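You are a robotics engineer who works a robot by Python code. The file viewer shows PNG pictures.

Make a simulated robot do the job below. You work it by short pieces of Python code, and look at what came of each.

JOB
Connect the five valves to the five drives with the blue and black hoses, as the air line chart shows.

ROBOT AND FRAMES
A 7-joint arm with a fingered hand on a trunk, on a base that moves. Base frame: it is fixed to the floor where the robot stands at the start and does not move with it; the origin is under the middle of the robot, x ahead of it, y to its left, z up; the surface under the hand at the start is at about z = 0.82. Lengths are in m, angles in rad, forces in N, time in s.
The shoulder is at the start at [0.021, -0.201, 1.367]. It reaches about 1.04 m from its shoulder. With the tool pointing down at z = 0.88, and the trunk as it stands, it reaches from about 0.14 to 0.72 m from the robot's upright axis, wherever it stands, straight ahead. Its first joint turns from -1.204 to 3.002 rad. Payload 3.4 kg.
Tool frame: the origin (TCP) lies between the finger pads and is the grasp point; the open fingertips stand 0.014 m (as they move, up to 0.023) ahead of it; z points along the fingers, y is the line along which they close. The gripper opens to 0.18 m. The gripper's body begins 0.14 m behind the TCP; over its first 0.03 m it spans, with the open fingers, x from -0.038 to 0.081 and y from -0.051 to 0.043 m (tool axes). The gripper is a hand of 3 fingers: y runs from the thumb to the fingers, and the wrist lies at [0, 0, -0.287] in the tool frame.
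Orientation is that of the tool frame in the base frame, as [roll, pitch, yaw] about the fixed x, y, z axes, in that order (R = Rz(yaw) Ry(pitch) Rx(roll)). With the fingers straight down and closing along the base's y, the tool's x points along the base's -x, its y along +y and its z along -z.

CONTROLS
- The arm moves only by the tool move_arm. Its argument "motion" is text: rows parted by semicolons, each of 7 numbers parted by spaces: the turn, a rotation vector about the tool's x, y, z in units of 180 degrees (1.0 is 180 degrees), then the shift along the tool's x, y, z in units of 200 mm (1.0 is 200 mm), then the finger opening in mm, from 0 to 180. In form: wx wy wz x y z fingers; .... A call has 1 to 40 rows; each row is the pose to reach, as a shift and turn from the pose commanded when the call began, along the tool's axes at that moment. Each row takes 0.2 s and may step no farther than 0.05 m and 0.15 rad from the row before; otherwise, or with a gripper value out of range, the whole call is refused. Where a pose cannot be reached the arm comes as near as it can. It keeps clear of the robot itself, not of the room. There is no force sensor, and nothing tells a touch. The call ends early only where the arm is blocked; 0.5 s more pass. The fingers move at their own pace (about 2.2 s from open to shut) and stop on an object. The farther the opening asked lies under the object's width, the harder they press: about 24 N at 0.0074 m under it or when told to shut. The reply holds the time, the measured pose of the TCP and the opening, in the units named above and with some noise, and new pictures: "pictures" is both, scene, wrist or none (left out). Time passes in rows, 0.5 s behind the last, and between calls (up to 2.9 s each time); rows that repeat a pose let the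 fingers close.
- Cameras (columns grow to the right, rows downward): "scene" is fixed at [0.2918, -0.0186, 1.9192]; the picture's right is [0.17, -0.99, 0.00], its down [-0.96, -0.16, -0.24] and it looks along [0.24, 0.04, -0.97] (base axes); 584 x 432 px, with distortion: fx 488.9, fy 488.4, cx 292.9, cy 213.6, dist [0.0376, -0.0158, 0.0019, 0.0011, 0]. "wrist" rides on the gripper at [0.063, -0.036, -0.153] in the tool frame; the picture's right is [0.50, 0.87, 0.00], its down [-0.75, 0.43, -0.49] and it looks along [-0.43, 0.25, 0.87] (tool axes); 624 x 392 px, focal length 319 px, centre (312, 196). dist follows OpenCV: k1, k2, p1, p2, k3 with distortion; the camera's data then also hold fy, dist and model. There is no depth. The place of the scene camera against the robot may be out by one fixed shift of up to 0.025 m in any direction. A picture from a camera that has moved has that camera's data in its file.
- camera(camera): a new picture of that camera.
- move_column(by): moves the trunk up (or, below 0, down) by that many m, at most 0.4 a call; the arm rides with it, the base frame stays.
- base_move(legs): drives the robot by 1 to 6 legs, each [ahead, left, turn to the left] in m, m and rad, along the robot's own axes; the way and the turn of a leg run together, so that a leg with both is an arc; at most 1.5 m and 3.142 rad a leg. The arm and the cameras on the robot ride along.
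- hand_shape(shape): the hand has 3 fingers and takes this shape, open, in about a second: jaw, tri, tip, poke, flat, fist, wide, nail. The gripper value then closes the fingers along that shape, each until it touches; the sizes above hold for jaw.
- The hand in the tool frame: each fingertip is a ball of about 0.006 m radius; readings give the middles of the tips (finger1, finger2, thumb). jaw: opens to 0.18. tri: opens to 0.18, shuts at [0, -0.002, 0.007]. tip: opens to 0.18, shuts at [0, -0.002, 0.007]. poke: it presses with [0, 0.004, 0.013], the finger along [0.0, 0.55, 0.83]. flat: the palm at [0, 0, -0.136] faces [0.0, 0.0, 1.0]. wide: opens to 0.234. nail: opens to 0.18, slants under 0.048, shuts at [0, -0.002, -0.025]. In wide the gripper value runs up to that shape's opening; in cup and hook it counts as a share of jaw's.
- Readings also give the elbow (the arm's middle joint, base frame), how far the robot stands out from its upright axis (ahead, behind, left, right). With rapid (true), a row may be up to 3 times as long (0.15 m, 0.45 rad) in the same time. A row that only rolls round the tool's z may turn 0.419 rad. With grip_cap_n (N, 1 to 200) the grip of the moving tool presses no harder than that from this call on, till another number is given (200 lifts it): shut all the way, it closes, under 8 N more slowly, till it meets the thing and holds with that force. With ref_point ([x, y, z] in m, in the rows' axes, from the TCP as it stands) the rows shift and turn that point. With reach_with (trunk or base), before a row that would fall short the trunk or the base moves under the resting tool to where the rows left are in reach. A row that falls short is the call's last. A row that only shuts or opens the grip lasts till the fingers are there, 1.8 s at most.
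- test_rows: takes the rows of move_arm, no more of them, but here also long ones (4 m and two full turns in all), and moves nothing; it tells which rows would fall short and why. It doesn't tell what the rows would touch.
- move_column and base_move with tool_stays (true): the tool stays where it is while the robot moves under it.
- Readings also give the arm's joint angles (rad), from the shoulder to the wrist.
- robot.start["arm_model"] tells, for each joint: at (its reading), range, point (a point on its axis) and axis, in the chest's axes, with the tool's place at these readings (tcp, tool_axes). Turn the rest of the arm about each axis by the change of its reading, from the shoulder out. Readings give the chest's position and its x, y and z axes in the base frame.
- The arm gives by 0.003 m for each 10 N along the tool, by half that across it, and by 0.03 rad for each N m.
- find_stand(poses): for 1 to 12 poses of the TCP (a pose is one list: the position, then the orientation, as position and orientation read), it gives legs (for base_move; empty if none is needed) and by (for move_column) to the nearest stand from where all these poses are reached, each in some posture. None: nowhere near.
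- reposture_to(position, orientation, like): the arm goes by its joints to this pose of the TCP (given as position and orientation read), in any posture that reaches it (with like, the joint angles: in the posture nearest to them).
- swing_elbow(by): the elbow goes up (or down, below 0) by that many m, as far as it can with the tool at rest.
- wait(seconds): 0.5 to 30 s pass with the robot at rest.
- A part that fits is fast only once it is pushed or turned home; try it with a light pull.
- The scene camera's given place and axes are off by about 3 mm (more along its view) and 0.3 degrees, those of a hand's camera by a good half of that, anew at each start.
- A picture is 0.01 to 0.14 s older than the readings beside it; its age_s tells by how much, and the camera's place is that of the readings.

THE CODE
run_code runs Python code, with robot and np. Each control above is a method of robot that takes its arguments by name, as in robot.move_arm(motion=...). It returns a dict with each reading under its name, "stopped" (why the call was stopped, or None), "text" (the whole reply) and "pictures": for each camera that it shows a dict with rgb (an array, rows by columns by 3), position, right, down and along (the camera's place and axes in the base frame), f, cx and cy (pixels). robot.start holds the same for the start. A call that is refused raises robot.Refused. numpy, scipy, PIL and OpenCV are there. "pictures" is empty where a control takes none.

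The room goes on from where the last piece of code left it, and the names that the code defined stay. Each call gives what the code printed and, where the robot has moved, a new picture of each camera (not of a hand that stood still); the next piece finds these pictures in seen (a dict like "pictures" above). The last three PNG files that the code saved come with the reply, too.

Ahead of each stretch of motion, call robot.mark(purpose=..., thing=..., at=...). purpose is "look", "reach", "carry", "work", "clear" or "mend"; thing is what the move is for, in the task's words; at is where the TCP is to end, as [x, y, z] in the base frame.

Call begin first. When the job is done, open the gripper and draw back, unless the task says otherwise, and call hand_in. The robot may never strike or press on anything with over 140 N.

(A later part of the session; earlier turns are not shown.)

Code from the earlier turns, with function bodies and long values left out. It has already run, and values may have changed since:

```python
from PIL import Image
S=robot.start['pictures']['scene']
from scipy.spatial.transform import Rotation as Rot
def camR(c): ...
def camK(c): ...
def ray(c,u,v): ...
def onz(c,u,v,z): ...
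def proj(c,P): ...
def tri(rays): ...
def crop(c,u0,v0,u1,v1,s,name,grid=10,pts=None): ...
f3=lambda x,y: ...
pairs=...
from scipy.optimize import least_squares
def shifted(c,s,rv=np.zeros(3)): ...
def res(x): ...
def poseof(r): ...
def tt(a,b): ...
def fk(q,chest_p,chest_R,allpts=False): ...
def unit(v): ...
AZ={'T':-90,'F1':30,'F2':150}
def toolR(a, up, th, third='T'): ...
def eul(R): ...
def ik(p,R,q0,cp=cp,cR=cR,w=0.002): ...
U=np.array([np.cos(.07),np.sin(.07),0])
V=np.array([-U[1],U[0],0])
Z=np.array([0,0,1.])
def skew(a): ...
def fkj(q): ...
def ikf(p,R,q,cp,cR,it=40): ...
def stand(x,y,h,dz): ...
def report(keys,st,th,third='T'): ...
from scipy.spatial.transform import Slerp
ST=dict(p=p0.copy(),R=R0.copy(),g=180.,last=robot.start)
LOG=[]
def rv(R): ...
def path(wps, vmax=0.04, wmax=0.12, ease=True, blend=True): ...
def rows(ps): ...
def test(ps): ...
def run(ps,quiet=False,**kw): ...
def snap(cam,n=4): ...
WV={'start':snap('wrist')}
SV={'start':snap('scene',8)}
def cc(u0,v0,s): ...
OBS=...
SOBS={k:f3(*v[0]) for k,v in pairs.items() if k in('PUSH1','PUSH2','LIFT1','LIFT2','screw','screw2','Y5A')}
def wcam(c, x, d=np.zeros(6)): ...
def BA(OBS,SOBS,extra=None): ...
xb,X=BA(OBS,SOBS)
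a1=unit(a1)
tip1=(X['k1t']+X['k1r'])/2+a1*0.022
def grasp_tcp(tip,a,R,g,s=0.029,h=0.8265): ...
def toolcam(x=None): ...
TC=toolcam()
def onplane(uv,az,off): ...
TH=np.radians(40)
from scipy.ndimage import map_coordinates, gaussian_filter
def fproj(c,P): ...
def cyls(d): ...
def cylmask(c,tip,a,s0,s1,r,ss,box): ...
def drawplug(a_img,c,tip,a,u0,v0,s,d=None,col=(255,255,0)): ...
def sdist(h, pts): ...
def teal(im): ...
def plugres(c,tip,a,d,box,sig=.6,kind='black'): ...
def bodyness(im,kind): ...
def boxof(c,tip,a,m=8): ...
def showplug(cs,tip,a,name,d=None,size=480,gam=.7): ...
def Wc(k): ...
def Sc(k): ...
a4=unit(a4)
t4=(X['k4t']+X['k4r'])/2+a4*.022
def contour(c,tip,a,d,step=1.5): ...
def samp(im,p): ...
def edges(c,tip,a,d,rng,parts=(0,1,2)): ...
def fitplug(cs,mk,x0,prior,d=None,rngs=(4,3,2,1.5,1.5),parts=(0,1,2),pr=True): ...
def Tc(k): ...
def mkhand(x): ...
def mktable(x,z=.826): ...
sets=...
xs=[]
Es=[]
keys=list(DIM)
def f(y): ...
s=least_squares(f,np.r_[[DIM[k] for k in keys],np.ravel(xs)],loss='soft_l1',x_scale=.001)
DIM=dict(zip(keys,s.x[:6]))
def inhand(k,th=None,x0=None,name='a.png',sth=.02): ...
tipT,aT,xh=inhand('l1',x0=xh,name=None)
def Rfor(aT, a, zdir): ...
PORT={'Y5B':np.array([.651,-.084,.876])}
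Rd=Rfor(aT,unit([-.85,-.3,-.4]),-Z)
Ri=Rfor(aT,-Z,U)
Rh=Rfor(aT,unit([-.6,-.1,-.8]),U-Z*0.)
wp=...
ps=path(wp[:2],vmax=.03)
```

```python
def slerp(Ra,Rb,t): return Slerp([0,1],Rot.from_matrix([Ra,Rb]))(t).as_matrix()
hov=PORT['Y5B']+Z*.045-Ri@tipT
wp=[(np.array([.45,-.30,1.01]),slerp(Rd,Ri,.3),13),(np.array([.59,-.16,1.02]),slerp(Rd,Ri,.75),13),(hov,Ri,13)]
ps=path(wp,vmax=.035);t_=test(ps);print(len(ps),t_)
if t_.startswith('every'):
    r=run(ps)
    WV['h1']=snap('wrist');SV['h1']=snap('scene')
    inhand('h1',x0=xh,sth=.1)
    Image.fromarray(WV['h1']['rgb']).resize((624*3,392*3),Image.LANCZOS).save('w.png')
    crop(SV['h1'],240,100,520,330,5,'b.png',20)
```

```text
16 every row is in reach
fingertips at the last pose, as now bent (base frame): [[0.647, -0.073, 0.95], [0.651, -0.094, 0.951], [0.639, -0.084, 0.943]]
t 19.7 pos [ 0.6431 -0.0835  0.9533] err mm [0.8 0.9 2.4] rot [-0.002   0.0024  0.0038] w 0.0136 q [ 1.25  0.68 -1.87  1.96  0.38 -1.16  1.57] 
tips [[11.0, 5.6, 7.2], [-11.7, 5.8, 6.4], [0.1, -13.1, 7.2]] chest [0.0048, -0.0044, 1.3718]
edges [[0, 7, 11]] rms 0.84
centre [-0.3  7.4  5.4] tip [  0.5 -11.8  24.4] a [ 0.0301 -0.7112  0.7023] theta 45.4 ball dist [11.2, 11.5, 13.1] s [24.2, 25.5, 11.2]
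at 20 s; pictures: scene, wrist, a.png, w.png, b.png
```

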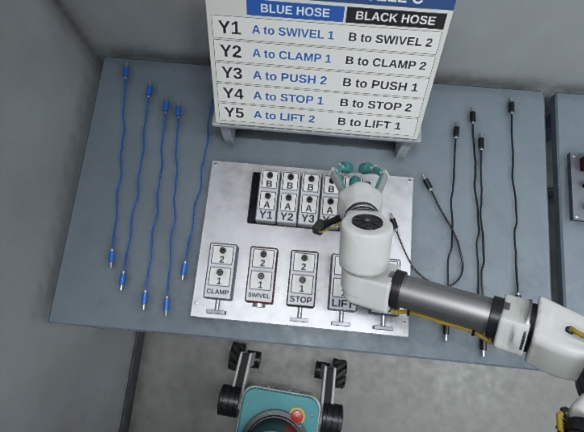

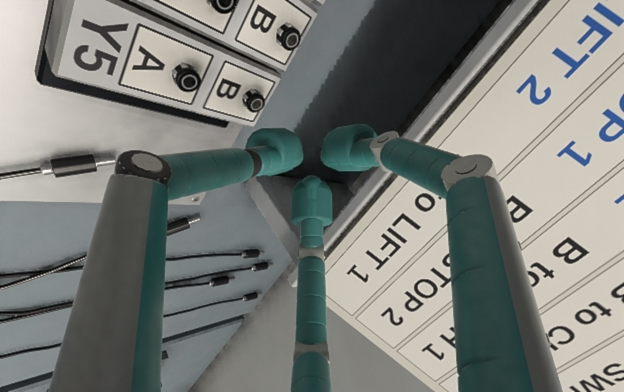

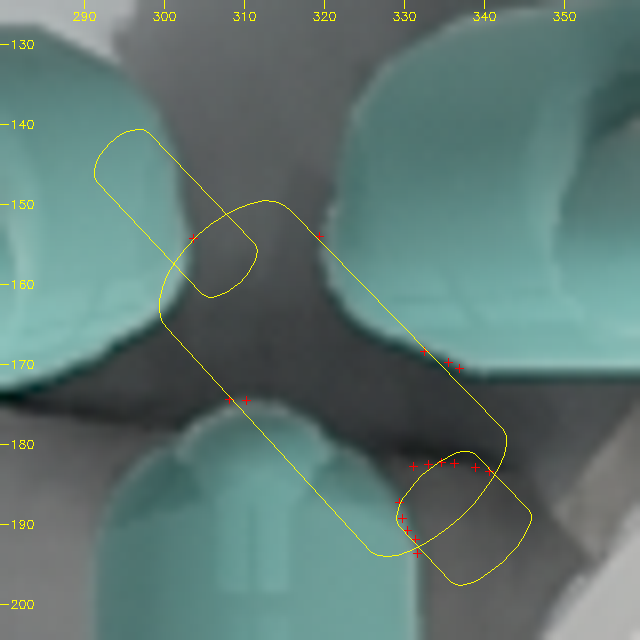

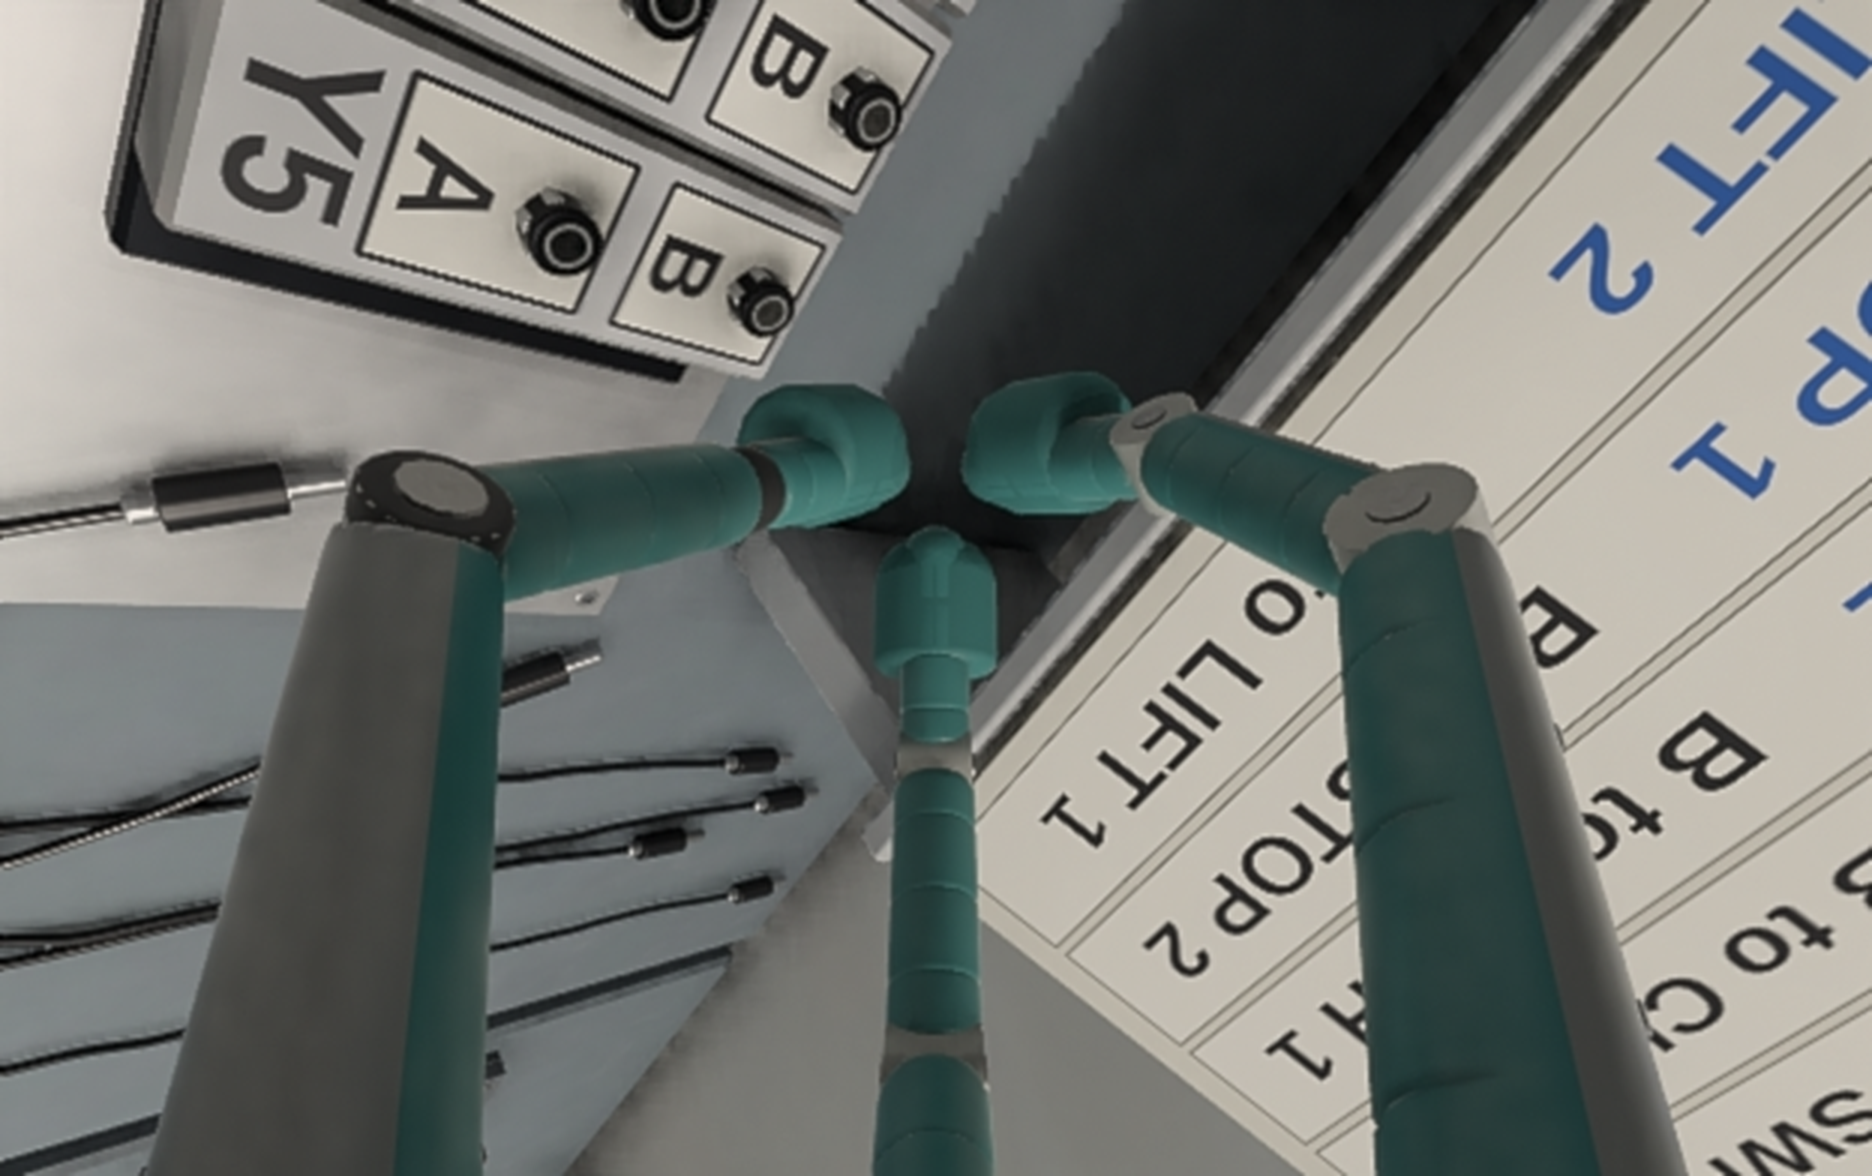

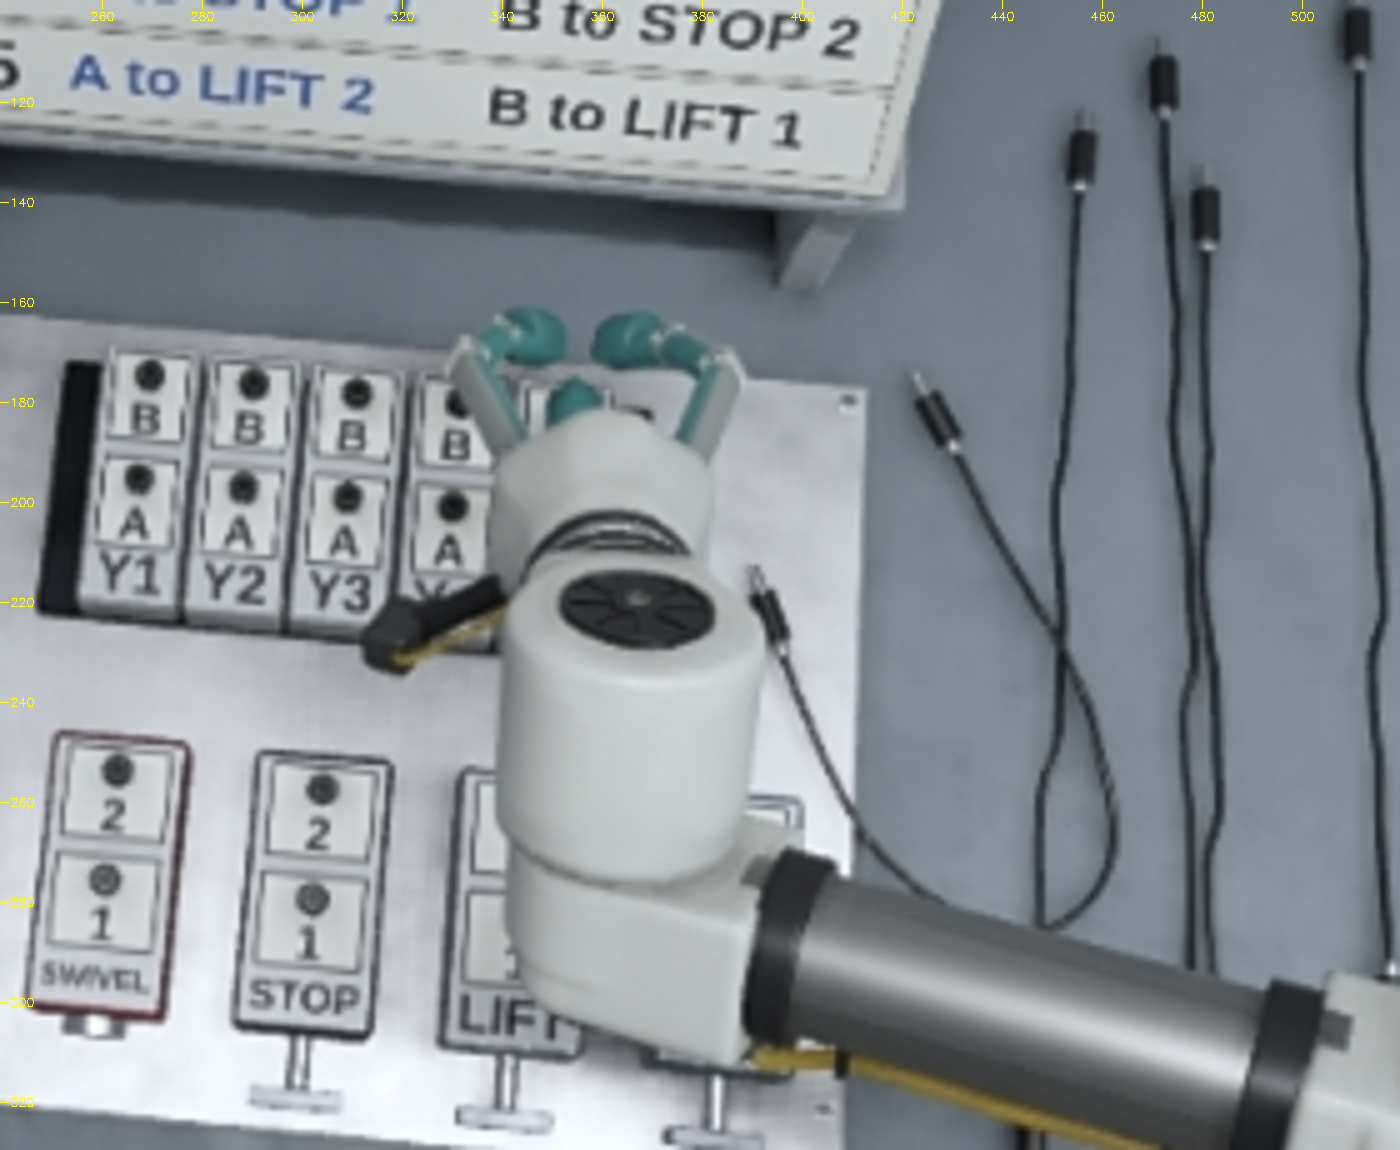

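```python
from scipy.optimize import minimize
ANG=np.linspace(0,2*np.pi,36,endpoint=False);CIR=np.c_[np.cos(ANG),np.sin(ANG),0*ANG]
def ringscore(c,g,P,rr):
    v=[]
    for r_ in (rr-.0012,rr,rr+.0012):
        uv=fproj(c,P+CIR*r_);v.append(map_coordinates(g,[uv[:,1],uv[:,0]],order=1,mode='constant',cval=0))
    d=v[1]-np.maximum(v[0],v[2])*.5-(v[0]+v[2])*.25
    return np.mean(np.clip(d,-1.5,6))
def findring(c,P,rr=.0036,rng=.004,fitr=False):
    g=np.sqrt(c['f32'].mean(2)+5);best=max(((ringscore(c,g,P+[dx,dy,0],rr),dx,dy) for dx in np.arange(-rng,rng+1e-6,.0005) for dy in np.arange(-rng,rng+1e-6,.0005)))
    x0=np.array([best[1],best[2],rr])*1e3
    s=minimize(lambda x:-ringscore(c,g,P+[x[0]/1e3,x[1]/1e3,0],x[2]/1e3 if fitr else rr),x0,method='Nelder-Mead',options=dict(initial_simplex=x0+np.r_[np.zeros((1,3)),np.eye(3)*.25],xatol=.01))
    Q=P+[s.x[0]/1e3,s.x[1]/1e3,0];return Q,fproj(c,Q)[0],-s.fun,s.x[2]
print(findring(Wc('pre1'),X['PUSH1'],fitr=True))
for k in('PUSH2','LIFT1','LIFT2'): print(k,findring(Wc('mid'),X[k],fitr=True))
c=Wc('h1')
for k,P in dict(Y5A=X['Y5A'],Y5B=X['Y5A']+U*.048,Y4B=X['Y5A']+U*.048+V*.046).items(): print(k,findring(c,P,fitr=True))
crop(WV['h1'],30,0,330,140,6,'a.png',20)
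crop(WV['mid'],560,250,624,392,10,'b.png')
crop(WV['start'],380,160,530,280,10,'c.png')
```

```text
(array([ 0.4334, -0.1838,  0.8674]), array([527.2227,  76.0854]), np.float64(5.678778648376465), np.float64(3.9281868324684934))
PUSH2 (array([ 0.4807, -0.1816,  0.8666]), array([492.2155, 192.8372]), np.float64(2.444244146347046), np.float64(3.8015446159798962))
LIFT1 (array([ 0.4271, -0.0963,  0.8672]), array([614.9469, 126.3025]), np.float64(3.5137898921966553), np.float64(3.8352650830080095))
LIFT2 (array([ 0.4745, -0.0928,  0.8668]), array([614.6006, 185.6639]), np.float64(4.129472255706787), np.float64(3.7833931362340927))
Y5A (array([ 0.6022, -0.0901,  0.8759]), array([189.0657,  81.6672]), np.float64(5.609956741333008), np.float64(3.868396065103944))
Y5B (array([ 0.6503, -0.0867,  0.8759]), array([256.2631, 104.0699]), np.float64(3.2146286964416504), np.float64(3.832649669984844))
Y4B (array([ 0.6473, -0.0404,  0.8759]), array([291.7801,  39.9766]), np.float64(4.016592502593994), np.float64(3.8119621808616087))
at 20 s; pictures: a.png, b.png, c.png
```

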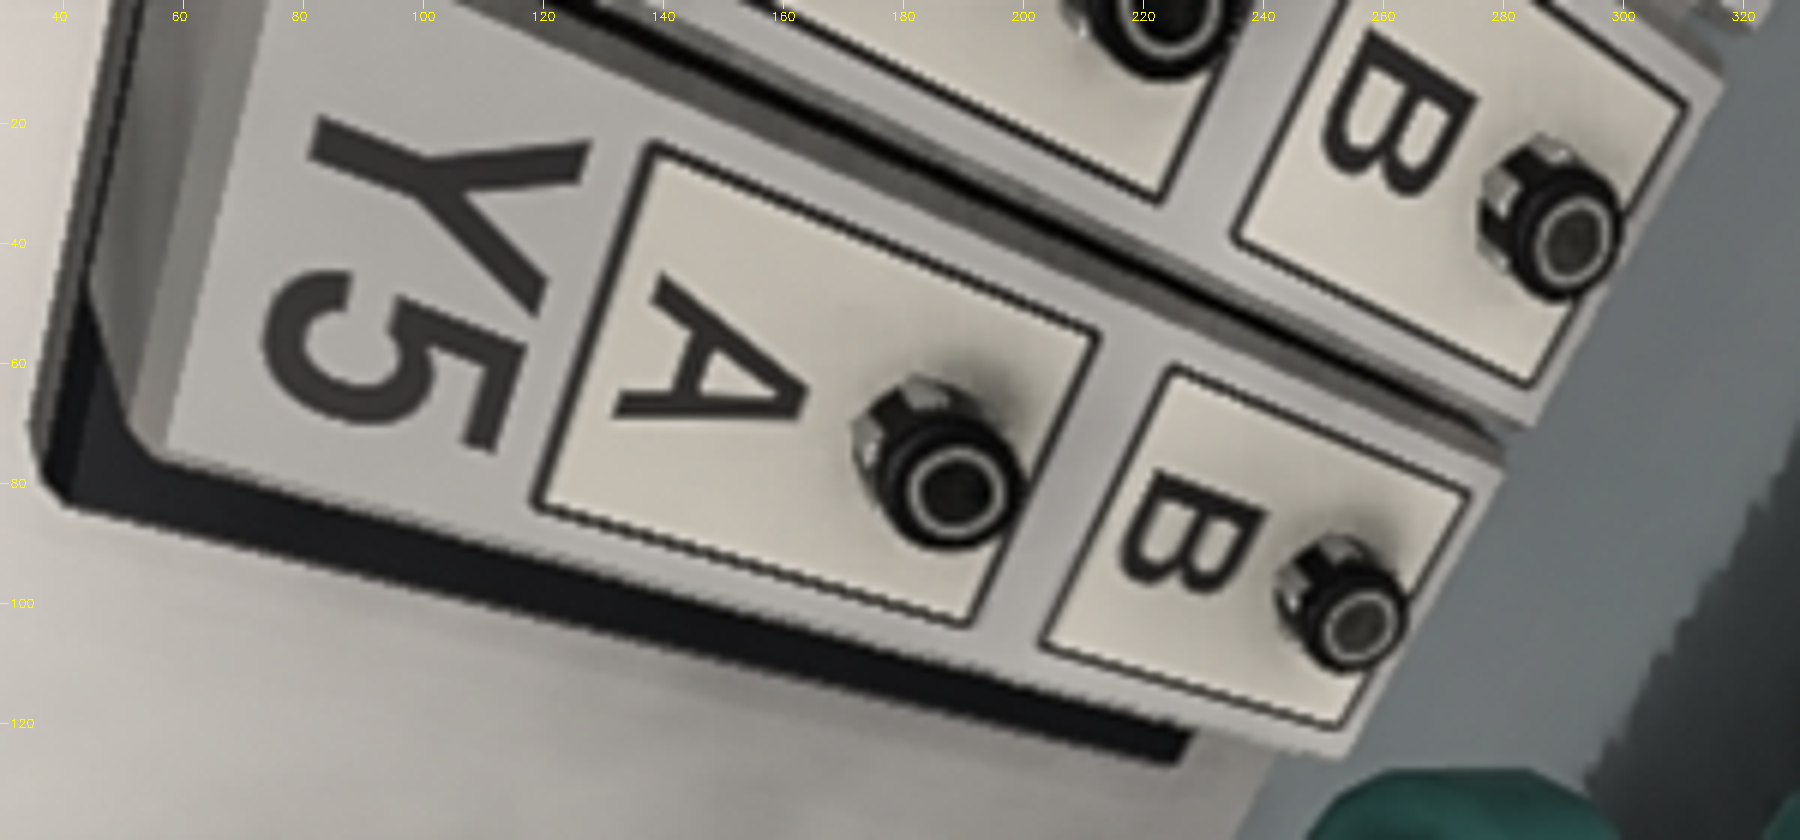

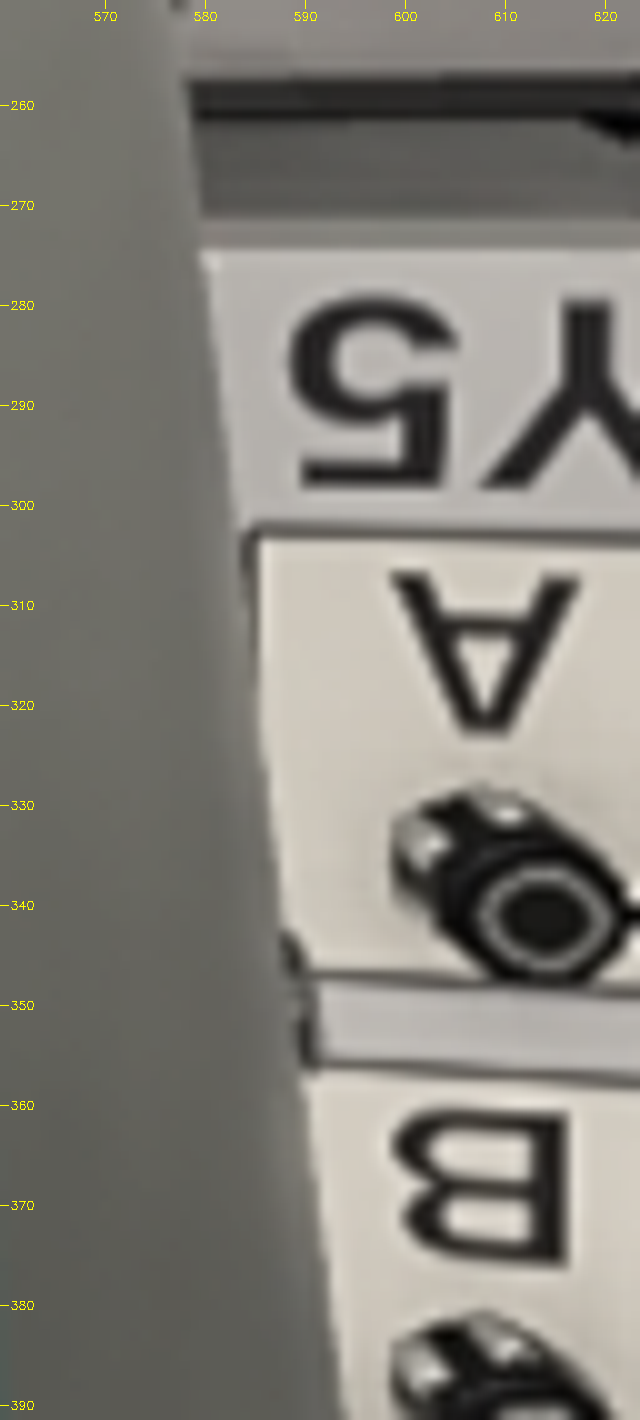

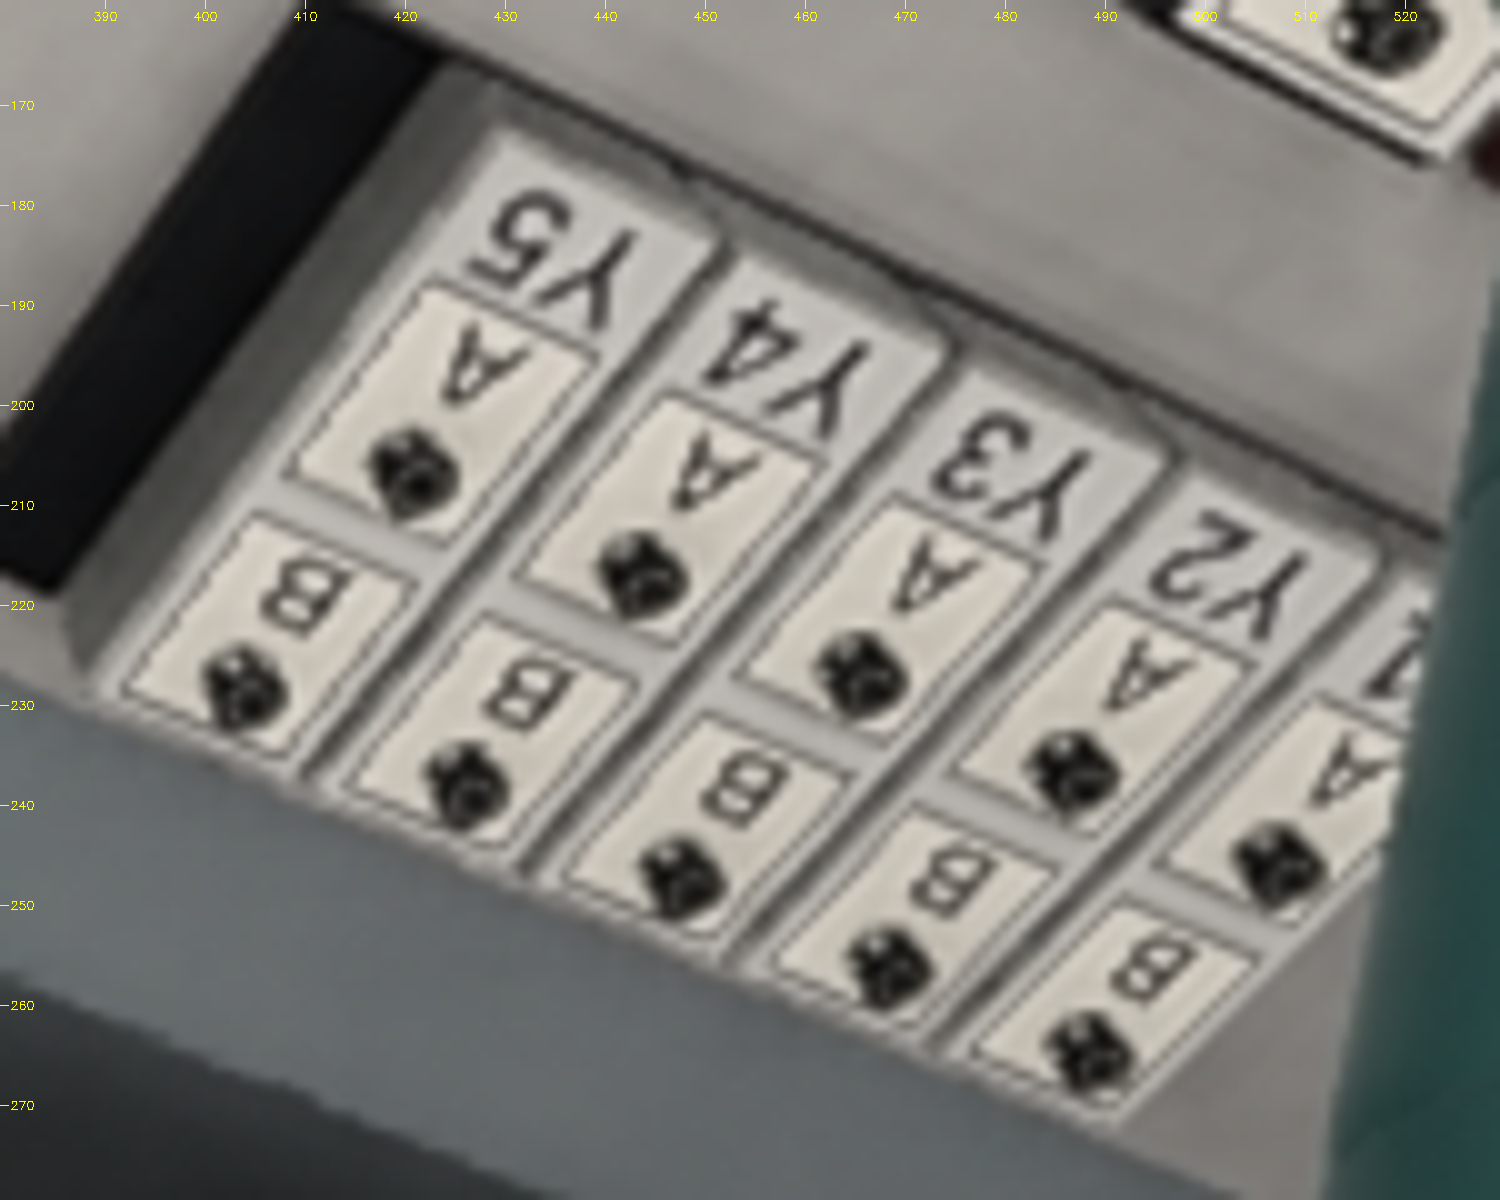

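```python
A=cc(30,0,6);B=cc(560,250,10);C=cc(380,160,10)
OBS['h1']=dict(Y5A=(189.07,81.67),Y5B=(256.26,104.07),Y4B=(291.78,39.98),V5ANR=A(535,503),V5ANL=A(652,146),V5AFL=A(1099,337),V5AFR=A(969,625),V5BNR=A(1042,645),V5BNL=A(1173,368),V5BFL=A(1470,494),V5BFR=A(1339,729),
  V4BNR=A(1234,238),V4BFR=A(1530,388),V4BFL=A(1688,106),V4AFR=A(1160,205),screw=f3(586,598),k2=f3(753,761),k3=f3(781,799),k4=f3(661,843),k5=f3(751,889))
OBS['mid'].update(Y5A=B(546,918),V5ANR=B(252,530),PUSH2=(492.2,192.84),LIFT1=(614.95,126.3),LIFT2=(614.6,185.66))
OBS['pre1'].update(PUSH1=(527.22,76.09))
OBS['start'].update(V5ANR=C(432,281),V5ANL=C(600,356),V5AFL=C(448,546),V5AFR=C(283,474),V5BNR=C(254,511),V5BNL=C(420,582),V5BFL=C(283,759),V5BFR=C(121,692),V4BNR=C(483,612),V4BFR=C(347,787),V4BFL=C(503,851),V4AFR=C(513,577),
  Y5A=C(418,484),Y5B=C(245,700),Y4B=C(467,797),Y3B=C(686,890),Y2B=C(895,979),Y1B=C(1095,1063),Y4A=C(648,587),Y3A=C(867,686),Y2A=C(1079,782),Y1A=C(1285,875))
OBS['mid'].pop('L1FR');OBS['start'].pop('L1FR')
for k in pairs:
    if k[0]=='Y': SOBS[k]=f3(*pairs[k][0])
def extra(X):
    r=[]
    for grp in (['Y%d%s'%(i,s) for i in range(1,6) for s in 'AB'],[k for k in X if k[0]=='V'],['PUSH1','PUSH2','LIFT1','LIFT2'],[k for k in X if k[:2] in('P1','P2','L2')],['k2','k3','k4','k5']):
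        z=np.array([X[k][2] for k in grp]);r.append((z-z.mean())/.0003)
    r.append([(np.mean([X[k][2] for k in ('k2','k3','k4','k5')])-np.mean([X[k][2] for k in('k1t','k1r','k2t','k2r','k4t','k4r')]))/.001])
    return np.concatenate(r)
xb,X=BA(OBS,SOBS,extra);print(xb[:12]*1e3)
for k,v in X.items(): print(k,v)
```

```text
pre1 d [-0.0758 -0.6337  0.2872 -0.002  -0.0495  0.4654] rms 0.21 {'k2r': [-0.0, 0.8]}
mid d [ 0.1407  0.9014 -0.4795  0.0484  0.0104 -0.2858] rms 0.23 {'Y5A': [-0.8, -0.1]}
start d [-0.01   -0.6719 -0.1468 -0.2602  0.1417 -0.0737] rms 0.2 {}
h1 d [-0.057   0.5118  0.2805 -0.1855 -0.2409 -0.1998] rms 0.1 {}
scene rms 0.17 {}
[  0.9767  -1.2609   0.197    6.8932   0.8782  -0.2297  11.2103  -2.0119 -12.8426  12.5389  -0.1903  -9.5227]
L2FR [ 0.4859 -0.1141  0.86  ]
L2NR [ 0.447  -0.1168  0.86  ]
LIFT1 [ 0.4271 -0.096   0.8683]
LIFT2 [ 0.4738 -0.0927  0.8683]
P1FL [ 0.4422 -0.1608  0.8599]
P1FR [ 0.4454 -0.2053  0.86  ]
P1NL [ 0.4037 -0.1637  0.8598]
P1NR [ 0.4067 -0.208   0.8599]
P2FR [ 0.4915 -0.2021  0.86  ]
P2NR [ 0.4534 -0.2046  0.86  ]
PUSH1 [ 0.4332 -0.1838  0.8683]
PUSH2 [ 0.4802 -0.1808  0.8683]
V4AFR [ 0.6113 -0.0579  0.869 ]
V4BFL [ 0.657  -0.0219  0.869 ]
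V4BFR [ 0.6593 -0.0545  0.869 ]
V4BNR [ 0.6194 -0.0571  0.8689]
V5AFL [ 0.6121 -0.0713  0.869 ]
V5AFR [ 0.6143 -0.1036  0.8689]
V5ANL [ 0.572 -0.074  0.869]
V5ANR [ 0.5743 -0.1063  0.8689]
V5BFL [ 0.6601 -0.0679  0.869 ]
V5BFR [ 0.6625 -0.1004  0.8689]
V5BNL [ 0.6203 -0.0707  0.869 ]
V5BNR [ 0.6226 -0.103   0.8689]
Y1A [0.5899 0.0951 0.8762]
Y1B [0.6379 0.0983 0.8762]
Y2A [0.5932 0.0493 0.8761]
Y2B [0.6412 0.0526 0.8762]
Y3A [0.5961 0.0034 0.8762]
Y3B [0.6442 0.0065 0.8762]
Y4A [ 0.5993 -0.0422  0.8762]
Y4B [ 0.6478 -0.0391  0.8761]
Y5A [ 0.6026 -0.0882  0.8765]
Y5B [ 0.6508 -0.0852  0.8762]
corner [ 0.9612 -0.5079  0.8247]
k1r [ 0.3668 -0.2775  0.8268]
k1t [ 0.3238 -0.2823  0.8247]
k2 [ 0.8294 -0.3119  0.8257]
k2r [ 0.3914 -0.322   0.8276]
k2t [ 0.3486 -0.324   0.8243]
k3 [ 0.8724 -0.3461  0.8257]
k4 [ 0.8089 -0.3706  0.8257]
k4r [ 0.3716 -0.4034  0.829 ]
k4t [ 0.3286 -0.4067  0.8252]
k5 [ 0.9107 -0.4349  0.8257]
plateNR [ 0.3433 -0.2478  0.8269]
screw [ 0.6902 -0.216   0.8273]
screw2 [ 0.3709 -0.2377  0.8273]
wNR [ 0.3818 -0.215   0.8592]
at 20 s; pictures: none, as the robot has not moved
```

```python
XM=xb[:6].copy();S1=shifted(S,xb[6:9],xb[9:12]);TC=toolcam()
PA=0.068;U=np.array([np.cos(PA),np.sin(PA),0]);V=np.array([-U[1],U[0],0])
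PORT={}
o=np.mean([X['Y%d%s'%(i,s)] for i in range(1,6) for s in 'AB'],0)
for i in range(1,6):
    for s_,du in(('A',-.024),('B',.024)): PORT['Y%d%s'%(i,s_)]=o+U*du+V*.046*(3-i)
sd=dict(CLAMP=((659,817),(668,750)),SWIVEL=((783,828),(790,762)),STOP=((907,838),(913,773)),LIFT=((1032,850),(1036,785)),PUSH=((1158,862),(1161,796)))
for k,(p1,p2) in sd.items():
    for n,p in(('1',p1),('2',p2)):
        P=onz(S1,*f3(*p),.8675);PORT[k+n]=np.r_[P[:2],.8683];print(k+n,P,round(P@U,4),round(P@V,4), X.get(k+n))
print('valve',o@U,o@V)
uv=lambda P:np.stack([P@U,P@V,P[...,2]],-1)
ou,ov=o@U,o@V
BOX={'table':(0.2,1.0,-.6,.55,.7,.82),'plate':(.3256,.685,-.2705,.197,.8,.8265),'vbase':(.535,.66,-.173,.096,.8,.845),'valves':(ou-.082,ou+.039,ov-.114,ov+.114,.8,.869),
 'footR':(.72,.9,-.25,-.232,.8,.96),'footL':(.72,.9,.15,.168,.8,.96),'wall':(-1,2,.50,.6,0,2)}
for k in sd:
    P=PORT[k+'1'];BOX[k]=(P@U-.056,P@U+.062,P@V-.03,P@V+.03,.8,.860);BOX[k+'rod']=(P@U-.088,P@U-.056,P@V-.02,P@V+.02,.8,.852)
for k,P in PORT.items(): BOX['f'+k]=(P@U-.006,P@U+.006,P@V-.006,P@V+.006,.8,P[2])
DONE={}
def handpts(g):
    r=.006+g/2000;j3=np.array([np.interp(r,[.007,.023,.041,.096],[.035,.0484,.0623,.0917]),np.interp(r,[.007,.023,.041,.096],[-.0195,-.023,-.0261,-.032])])
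    j2=np.array([np.interp(r,[.007,.023,.041,.096],[.053,.061,.0689,.0752]),np.interp(r,[.007,.023,.041,.096],[-.069,-.0736,-.0775,-.0817])]);ch=[np.array([r,.007]),j3,j2,np.array([.035,-.16])];rad=[.006,.0075,.009,.01];out=[];nm=[]
    for f,az in AZ.items():
        e=np.array([np.cos(np.radians(az)),np.sin(np.radians(az)),0])
        for i in range(3):
            for t in np.linspace(0,1,7)[:-1]:
                q=ch[i]*(1-t)+ch[i+1]*t;out.append(np.r_[e*q[0]+Z*q[1],rad[i]*(1-t)+rad[i+1]*t]);nm.append('%s.%.1f'%(f,i+t))
    for z,rr in((-.175,.048),(-.23,.045),(-.287,.065)): out.append([0,0,z,rr]);nm.append('body')
    out.append([.068,-.039,-.165,.022]);nm.append('cam')
    return np.array(out),nm
def clear(p,R,g,skip=(),n=5):
    h,nm=handpts(g);P=uv(p+h[:,:3]@R.T);res=[]
    B=dict(BOX)
    for k in DONE: Q=uv(PORT[k]);B['plug'+k]=(Q[0]-.005,Q[0]+.005,Q[1]-.005,Q[1]+.005,.8,Q[2]+.035)
    for k,b in B.items():
        if k in skip: continue
        lo_=np.array(b[0::2]);hi_=np.array(b[1::2]);q=np.maximum(lo_-P,P-hi_);d=np.linalg.norm(np.maximum(q,0),axis=1)+np.minimum(q.max(1),0)-h[:,3]
        if k in('table','plate'): d=np.where([x.endswith(('.0.0','.0.2')) for x in nm],1,d)
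        j=d.argmin();res.append((round(float(d[j])*1e3,1),k,nm[j]))
    nrm=unit([-.85,0,.527]);dz=(P-[.712,0,.95]);along=dz@np.array([.527,0,.85]);q=np.c_[np.abs(dz@nrm)-.008,np.abs(P[:,1]+.04)-.22,-along]
    d=np.linalg.norm(np.maximum(q,0),axis=1)+np.minimum(q.max(1),0)-h[:,3];j=d.argmin();res.append((round(float(d[j])*1e3,1),'chart',nm[j]))
    return sorted(res)[:n]
def locate(cs,tip_uv,rear_uv,z=.826,show='a.png',rngs=(3,2,1.5,1.5)):
    t=onz(cs[0],*tip_uv,z);r_=onz(cs[0],*rear_uv,z);a=unit(t-r_);m=(t+r_)/2+a*(.0212-.025)
    x0=np.r_[m[:2],np.arctan2(a[1],a[0])]
    x,E=fitplug(cs,lambda x:mktable(x,z),x0,lambda x:(x-x0)/[.004,.004,.2],rngs=rngs);tip,a=mktable(x,z)
    if show: showplug(cs,tip,a,show,size=420)
    return tip,a
Gs=cc(240,100,5)
tn,an=locate([Wc('h1'),Sc('h1')],f3(352,473),f3(125,506),.8325,'a.png');print(tn,an)
tf,af=locate([Sc('h1'),Wc('h1')],Gs(916,373),Gs(957,452),.826,'b.png',rngs=(1.5,1.5,1.5));print(tf,af)
for nme,t_,a_ in(('near',tn,an),('far',tf,af)):
    for th in(30,35,40,45):
        R=toolR(a_,Z,np.radians(th));p=grasp_tcp(t_,a_,R,20,h=t_[2]);print(nme,th,clear(p,R,20))
```

```text
CLAMP1 [0.4089 0.1681 0.8675] 0.4194 0.1399 None
CLAMP2 [0.4572 0.1712 0.8675] 0.4677 0.1397 None
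SWIVEL1 [0.415  0.0798 0.8675] 0.4195 0.0514 None
SWIVEL2 [0.4623 0.0831 0.8675] 0.4669 0.0515 None
STOP1 [ 0.4219 -0.008   0.8675] 0.4204 -0.0366 None
STOP2 [ 0.4683 -0.0051  0.8675] 0.4668 -0.0369 None
LIFT1 [ 0.4276 -0.096   0.8675] 0.42 -0.1248 [ 0.4271 -0.096   0.8683]
LIFT2 [ 0.4736 -0.0927  0.8675] 0.4662 -0.1247 [ 0.4738 -0.0927  0.8683]
PUSH1 [ 0.4334 -0.1839  0.8675] 0.4199 -0.213 [ 0.4332 -0.1838  0.8683]
PUSH2 [ 0.4799 -0.1809  0.8675] 0.4665 -0.2131 [ 0.4802 -0.1808  0.8683]
valve 0.6192311411866336 -0.037120393604502845
edges [[36, 74, 17], [7, 17, 8]] rms 0.43
[ 0.6044 -0.1799  0.8325] [0.8975 0.4409 0.    ]
edges [[7, 18, 6], [9, 36, 0]] rms 0.45
[ 0.7104 -0.2456  0.826 ] [0.8831 0.4692 0.    ]
near 30 [(-15.2, 'PUSH', 'F2.2.0'), (-9.0, 'fPUSH2', 'F2.2.0'), (0.4, 'plate', 'F1.0.3'), (6.9, 'table', 'F1.0.3'), (18.9, 'fPUSH1', 'F2.2.5')]
near 35 [(-8.4, 'PUSH', 'F2.2.0'), (-7.0, 'fPUSH2', 'F2.2.0'), (1.3, 'plate', 'F1.0.3'), (7.8, 'table', 'F1.0.3'), (25.1, 'fPUSH1', 'F2.2.3')]
near 40 [(-5.0, 'PUSH', 'F2.1.8'), (-4.5, 'fPUSH2', 'F2.2.0'), (2.2, 'plate', 'F1.0.3'), (8.7, 'table', 'F1.0.3'), (30.7, 'vbase', 'F2.1.0')]
near 45 [(0.1, 'fPUSH2', 'F2.2.0'), (1.1, 'PUSH', 'F2.1.8'), (3.1, 'plate', 'F1.0.3'), (9.6, 'table', 'F1.0.3'), (30.2, 'vbase', 'F2.1.0')]
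far 30 [(0.4, 'table', 'F1.0.3'), (6.4, 'plate', 'F2.1.0'), (60.4, 'footR', 'T.0.0'), (83.0, 'chart', 'T.1.3'), (87.6, 'PUSH', 'F2.2.5')]
far 35 [(1.3, 'table', 'F1.0.3'), (7.0, 'plate', 'F2.1.0'), (58.8, 'footR', 'T.0.0'), (77.6, 'chart', 'T.1.5'), (90.5, 'PUSH', 'F2.2.3')]
far 40 [(2.2, 'table', 'F1.0.3'), (7.9, 'plate', 'F2.1.0'), (57.3, 'footR', 'T.0.0'), (71.3, 'chart', 'T.1.7'), (94.1, 'PUSH', 'F2.2.3')]
far 45 [(3.1, 'table', 'F1.0.3'), (9.1, 'plate', 'F2.1.0'), (55.6, 'footR', 'T.1.0'), (64.3, 'chart', 'T.1.8'), (98.5, 'PUSH', 'F2.2.2')]
at 20 s; pictures: a.png, b.png
```

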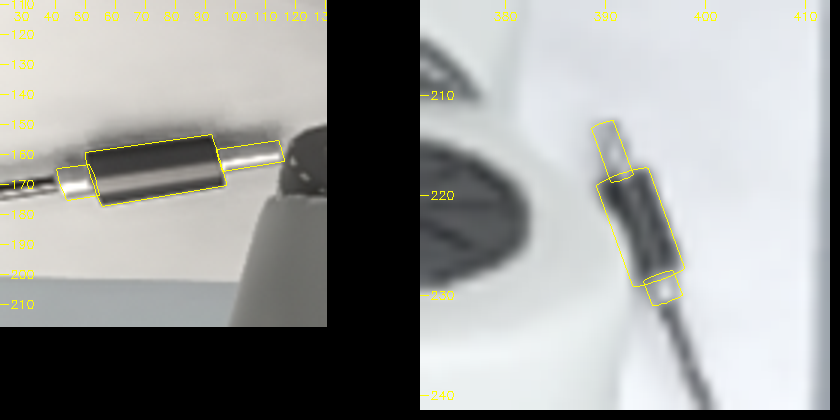

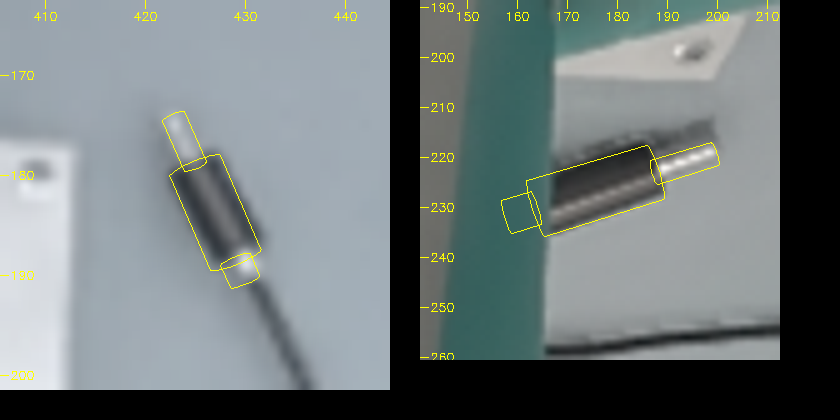

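```python
for k,v_ in zip(sd,(.1396,.0514,-.0368,-.125,-.2132)):
    for n,u_ in(('1',.4200),('2',.4668)): PORT[k+n]=U*u_+V*v_+Z*.8683
def chest():
    r=ST['last'];return np.array(r['chest position']),np.array(r['chest axes']).T
def simq(ps,q=None):
    q=np.array(ST['last']['joint angles']) if q is None else q;c_,R_=chest();out=[]
    for p,R,g in ps:
        q,e,P=ikf(p,R,q,c_,R_,it=14);out.append((q.copy(),e,P))
    return out
def azv(d): return np.array([np.cos(np.radians(d)),np.sin(np.radians(d)),0])
def nomplug(th,third):
    e=azv(AZ[third]);a=e*np.sin(th)+Z*np.cos(th);return -e*.005+Z*.007+a*.028,a
def grasp_tcp(tip,a,R,g,s=0.029,h=0.8265,third='T'):
    pv=tip-a*s;pv[2]=h;r=0.006+g/2000
    return pv-R@(-azv(AZ[third])*r/2+Z*.007)
TH=np.radians(35)
for third in('T','F1'):
    R=toolR(af,Z,TH,third);p=grasp_tcp(tf,af,R,16,h=.826,third=third)
    q,e,P=ikf(p,R,np.array([1.,.6,-1.6,1.5,0.3,-.5,-1.6 if third=='T' else 2.5]),*chest());print(third,'pick',q.round(2),round(e,3))
    tT,aa=nomplug(TH,third)
    for d in(250,270,300,330,360):
        Ri=Rfor(aa,-Z,azv(d));pi=PORT['Y5B']-Z*.013-Ri@tT;qq=q
        for t in np.linspace(0,1,8)[1:]:
            Rt=Rot.from_euler('z',np.radians(d-208)*t).as_matrix()@slerp(R,Rfor(aa,-Z,azv(208)),t)
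            qq,e,P=ikf(p+(pi-p)*t,Rt,qq,*chest(),it=16)
        print('  d',d,qq.round(2),round(e,3),clear(pi,Ri,12,n=3))
```

```text
T pick [ 0.6   0.91 -1.28  1.34 -0.27 -0.01 -1.79] 0.0
  d 250 [ 1.22 -0.36 -2.24  0.03 -1.49  1.68 -1.  ] 0.366 [(-19.2, 'chart', 'cam'), (2.5, 'fY5B', 'T.0.0'), (6.4, 'valves', 'T.0.0')]
  d 270 [ 1.36 -0.21 -2.19  0.32 -1.61  1.53 -0.96] 0.0 [(-7.0, 'chart', 'cam'), (3.0, 'fY4B', 'T.0.7'), (3.5, 'fY5B', 'T.0.0')]
  d 300 [ 1.53  0.01 -2.21  1.   -1.81  1.32 -0.95] 0.0 [(2.4, 'fY5B', 'T.0.0'), (6.4, 'valves', 'T.0.0'), (8.8, 'fY4B', 'T.0.7')]
  d 330 [ 1.62  0.19 -2.24  1.39 -2.08  1.1  -1.11] 0.0 [(1.8, 'fY5B', 'T.0.0'), (6.4, 'valves', 'T.0.0'), (9.0, 'fY4A', 'T.1.0')]
  d 360 [ 1.64  0.41 -2.23  1.6  -2.31  0.83 -1.48] 0.0 [(3.3, 'fY5A', 'T.0.7'), (3.5, 'fY5B', 'T.0.0'), (6.4, 'valves', 'T.0.0')]
F1 pick [ 0.59  0.92 -1.28  1.37 -0.15 -0.03  2.28] 0.0
  d 250 [ 1.2  -0.37 -2.37  0.03 -1.38  1.71  3.  ] 0.559 [(2.5, 'fY5B', 'F1.0.0'), (3.9, 'chart', 'F2.1.8'), (6.4, 'valves', 'F1.0.0')]
  d 270 [ 1.37 -0.23 -2.32  0.29 -1.47  1.51  3.  ] 0.212 [(3.0, 'fY4B', 'F1.0.7'), (3.5, 'fY5B', 'F1.0.0'), (6.4, 'valves', 'F1.0.0')]
  d 300 [ 1.53  0.02 -2.2   1.   -1.82  1.32  3.  ] 0.231 [(2.4, 'fY5B', 'F1.0.0'), (6.4, 'valves', 'F1.0.0'), (8.8, 'fY4B', 'F1.0.7')]
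  d 330 [ 1.52  0.27 -2.06  1.4  -2.19  1.21  3.  ] 0.0 [(1.8, 'fY5B', 'F1.0.0'), (6.4, 'valves', 'F1.0.0'), (9.0, 'fY4A', 'F1.1.0')]
  d 360 [ 1.6   0.44 -2.17  1.6  -2.32  0.86  2.67] 0.0 [(3.3, 'fY5A', 'F1.0.7'), (3.5, 'fY5B', 'F1.0.0'), (6.4, 'valves', 'F1.0.0')]
at 20 s; pictures: none, as the robot has not moved
```

```python
def chk(ps,skip=()):
    m=min((clear(p,R,g,skip,1)[0]+(i,) for i,(p,R,g) in enumerate(ps)));return m
def rows_abs(ps): return rows(ps)
THIRD='F1'
Rg=toolR(af,Z,TH,THIRD);pg=grasp_tcp(tf,af,Rg,24,h=.826,third=THIRD)
pre=pg+Z*.018-af*.012
ps=path([((ST['p']+pre)/2+Z*.025,slerp(ST['R'],Rg,.55),22),(pre,Rg,26)],vmax=.035)
tT,aa=nomplug(TH,THIRD);Ri=Rfor(aa,-Z,U);pi=PORT['Y5B']-Ri@tT
print(len(ps),chk(ps),np.degrees(np.linalg.norm(rv(Rg.T@Ri))),rv(Rg.T@Ri))
t_=test(ps+[(pg,Rg,24),(pg+Z*.05,Rg,24),(pg/2+pi/2+Z*.1,slerp(Rg,Ri,.5),24),(pi+Z*.03,Ri,24),(pi,Ri,24)]);print(t_)
if t_.startswith('every'):
    robot.mark(purpose='mend',thing='free plug of the first black hose',at=[float(x) for x in pg])
    r=run(ps);WV['pre2']=snap('wrist');SV['pre2']=snap('scene')
    x,E=fitplug([Wc('pre2')],mktable,np.r_[(tf-af*.025)[:2],np.arctan2(af[1],af[0])],lambda x:np.zeros(1));print(mktable(x),tf,af)
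    showplug([Wc('pre2')],*mktable(x),'a.png',size=700)
```

```text
9 (19.1, 'table', 'T.0.3', 8) 163.03344621834802 [ 0.6353 -0.1233 -2.7709]
every row is in reach
fingertips at the last pose, as now bent (base frame): [[0.636, -0.085, 0.895], [0.651, -0.073, 0.906], [0.652, -0.095, 0.906]]
t 21.9 pos [ 0.6726 -0.2645  0.857 ] err mm [-1.1  0.6  1.6] rot [-0.0001  0.0019  0.0038] w 0.0258 q [ 0.59  0.98 -1.27  1.52  0.03 -0.12  2.11] 
tips [[15.7, 9.3, 7.2], [-16.4, 9.3, 7.0], [-0.5, -19.8, 6.9]] chest [0.0045, -0.0075, 1.3723]
edges [[8, 62, 24]] rms 0.32
(array([ 0.7104, -0.244 ,  0.826 ]), array([0.838 , 0.5457, 0.    ])) [ 0.7104 -0.2456  0.826 ] [0.8831 0.4692 0.    ]
at 22 s; pictures: scene, wrist, a.png
```

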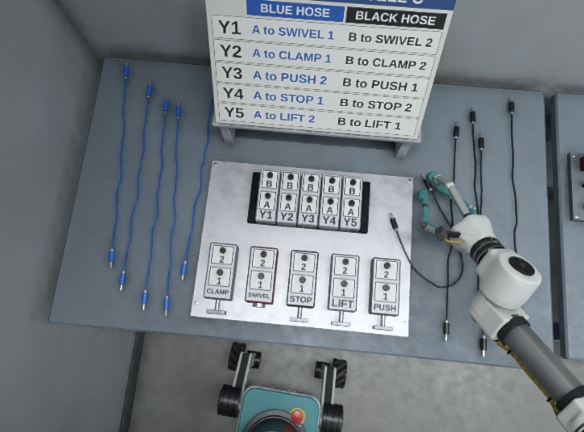

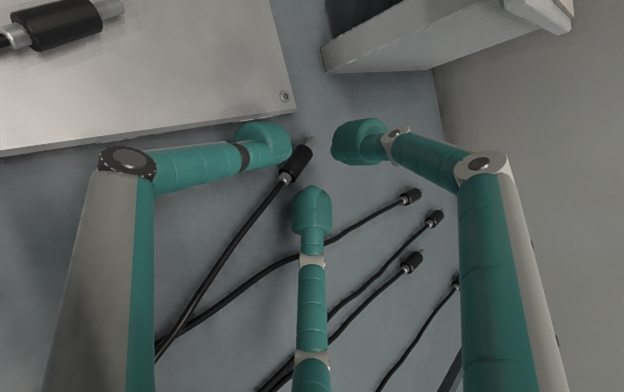

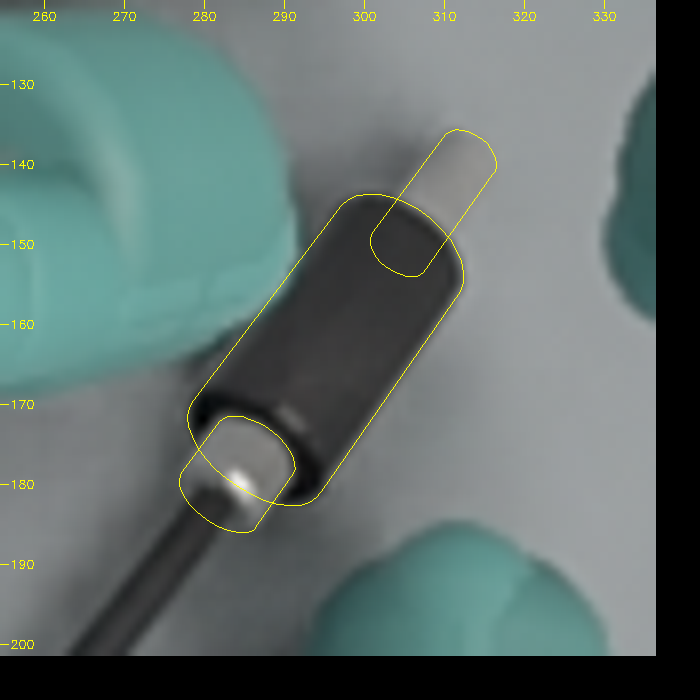

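```python
def mkfree(x):
    a=np.array([np.cos(x[2])*np.cos(x[4]),np.sin(x[2])*np.cos(x[4]),np.sin(x[4])]);return np.r_[x[:2],x[3]]+a*.025,a
cs=[Wc('pre2'),Wc('h1'),Sc('h1')]
x5,E=fitplug(cs,mkfree,np.r_[x,.826,0],lambda x:np.array([(x[3]-.826)/.003]),rngs=(2,2,1.5));print(mkfree(x5),x5)
showplug(cs+[Sc('pre2')],*mkfree(x5),'a.png',size=480)
c=Wc('pre2');print(onz(c,285.3,96.3,.8273),X['screw'])
```

```text
edges [[8, 60, 22], [10, 39, 0], [6, 17, 8]] rms 0.38
(array([ 0.7111, -0.2441,  0.8246]), array([ 0.8391,  0.5437, -0.0162])) [ 0.6901 -0.2577  0.5749  0.825  -0.0162]
[ 0.6919 -0.2156  0.8273] [ 0.6902 -0.216   0.8273]
at 22 s; pictures: a.png
```

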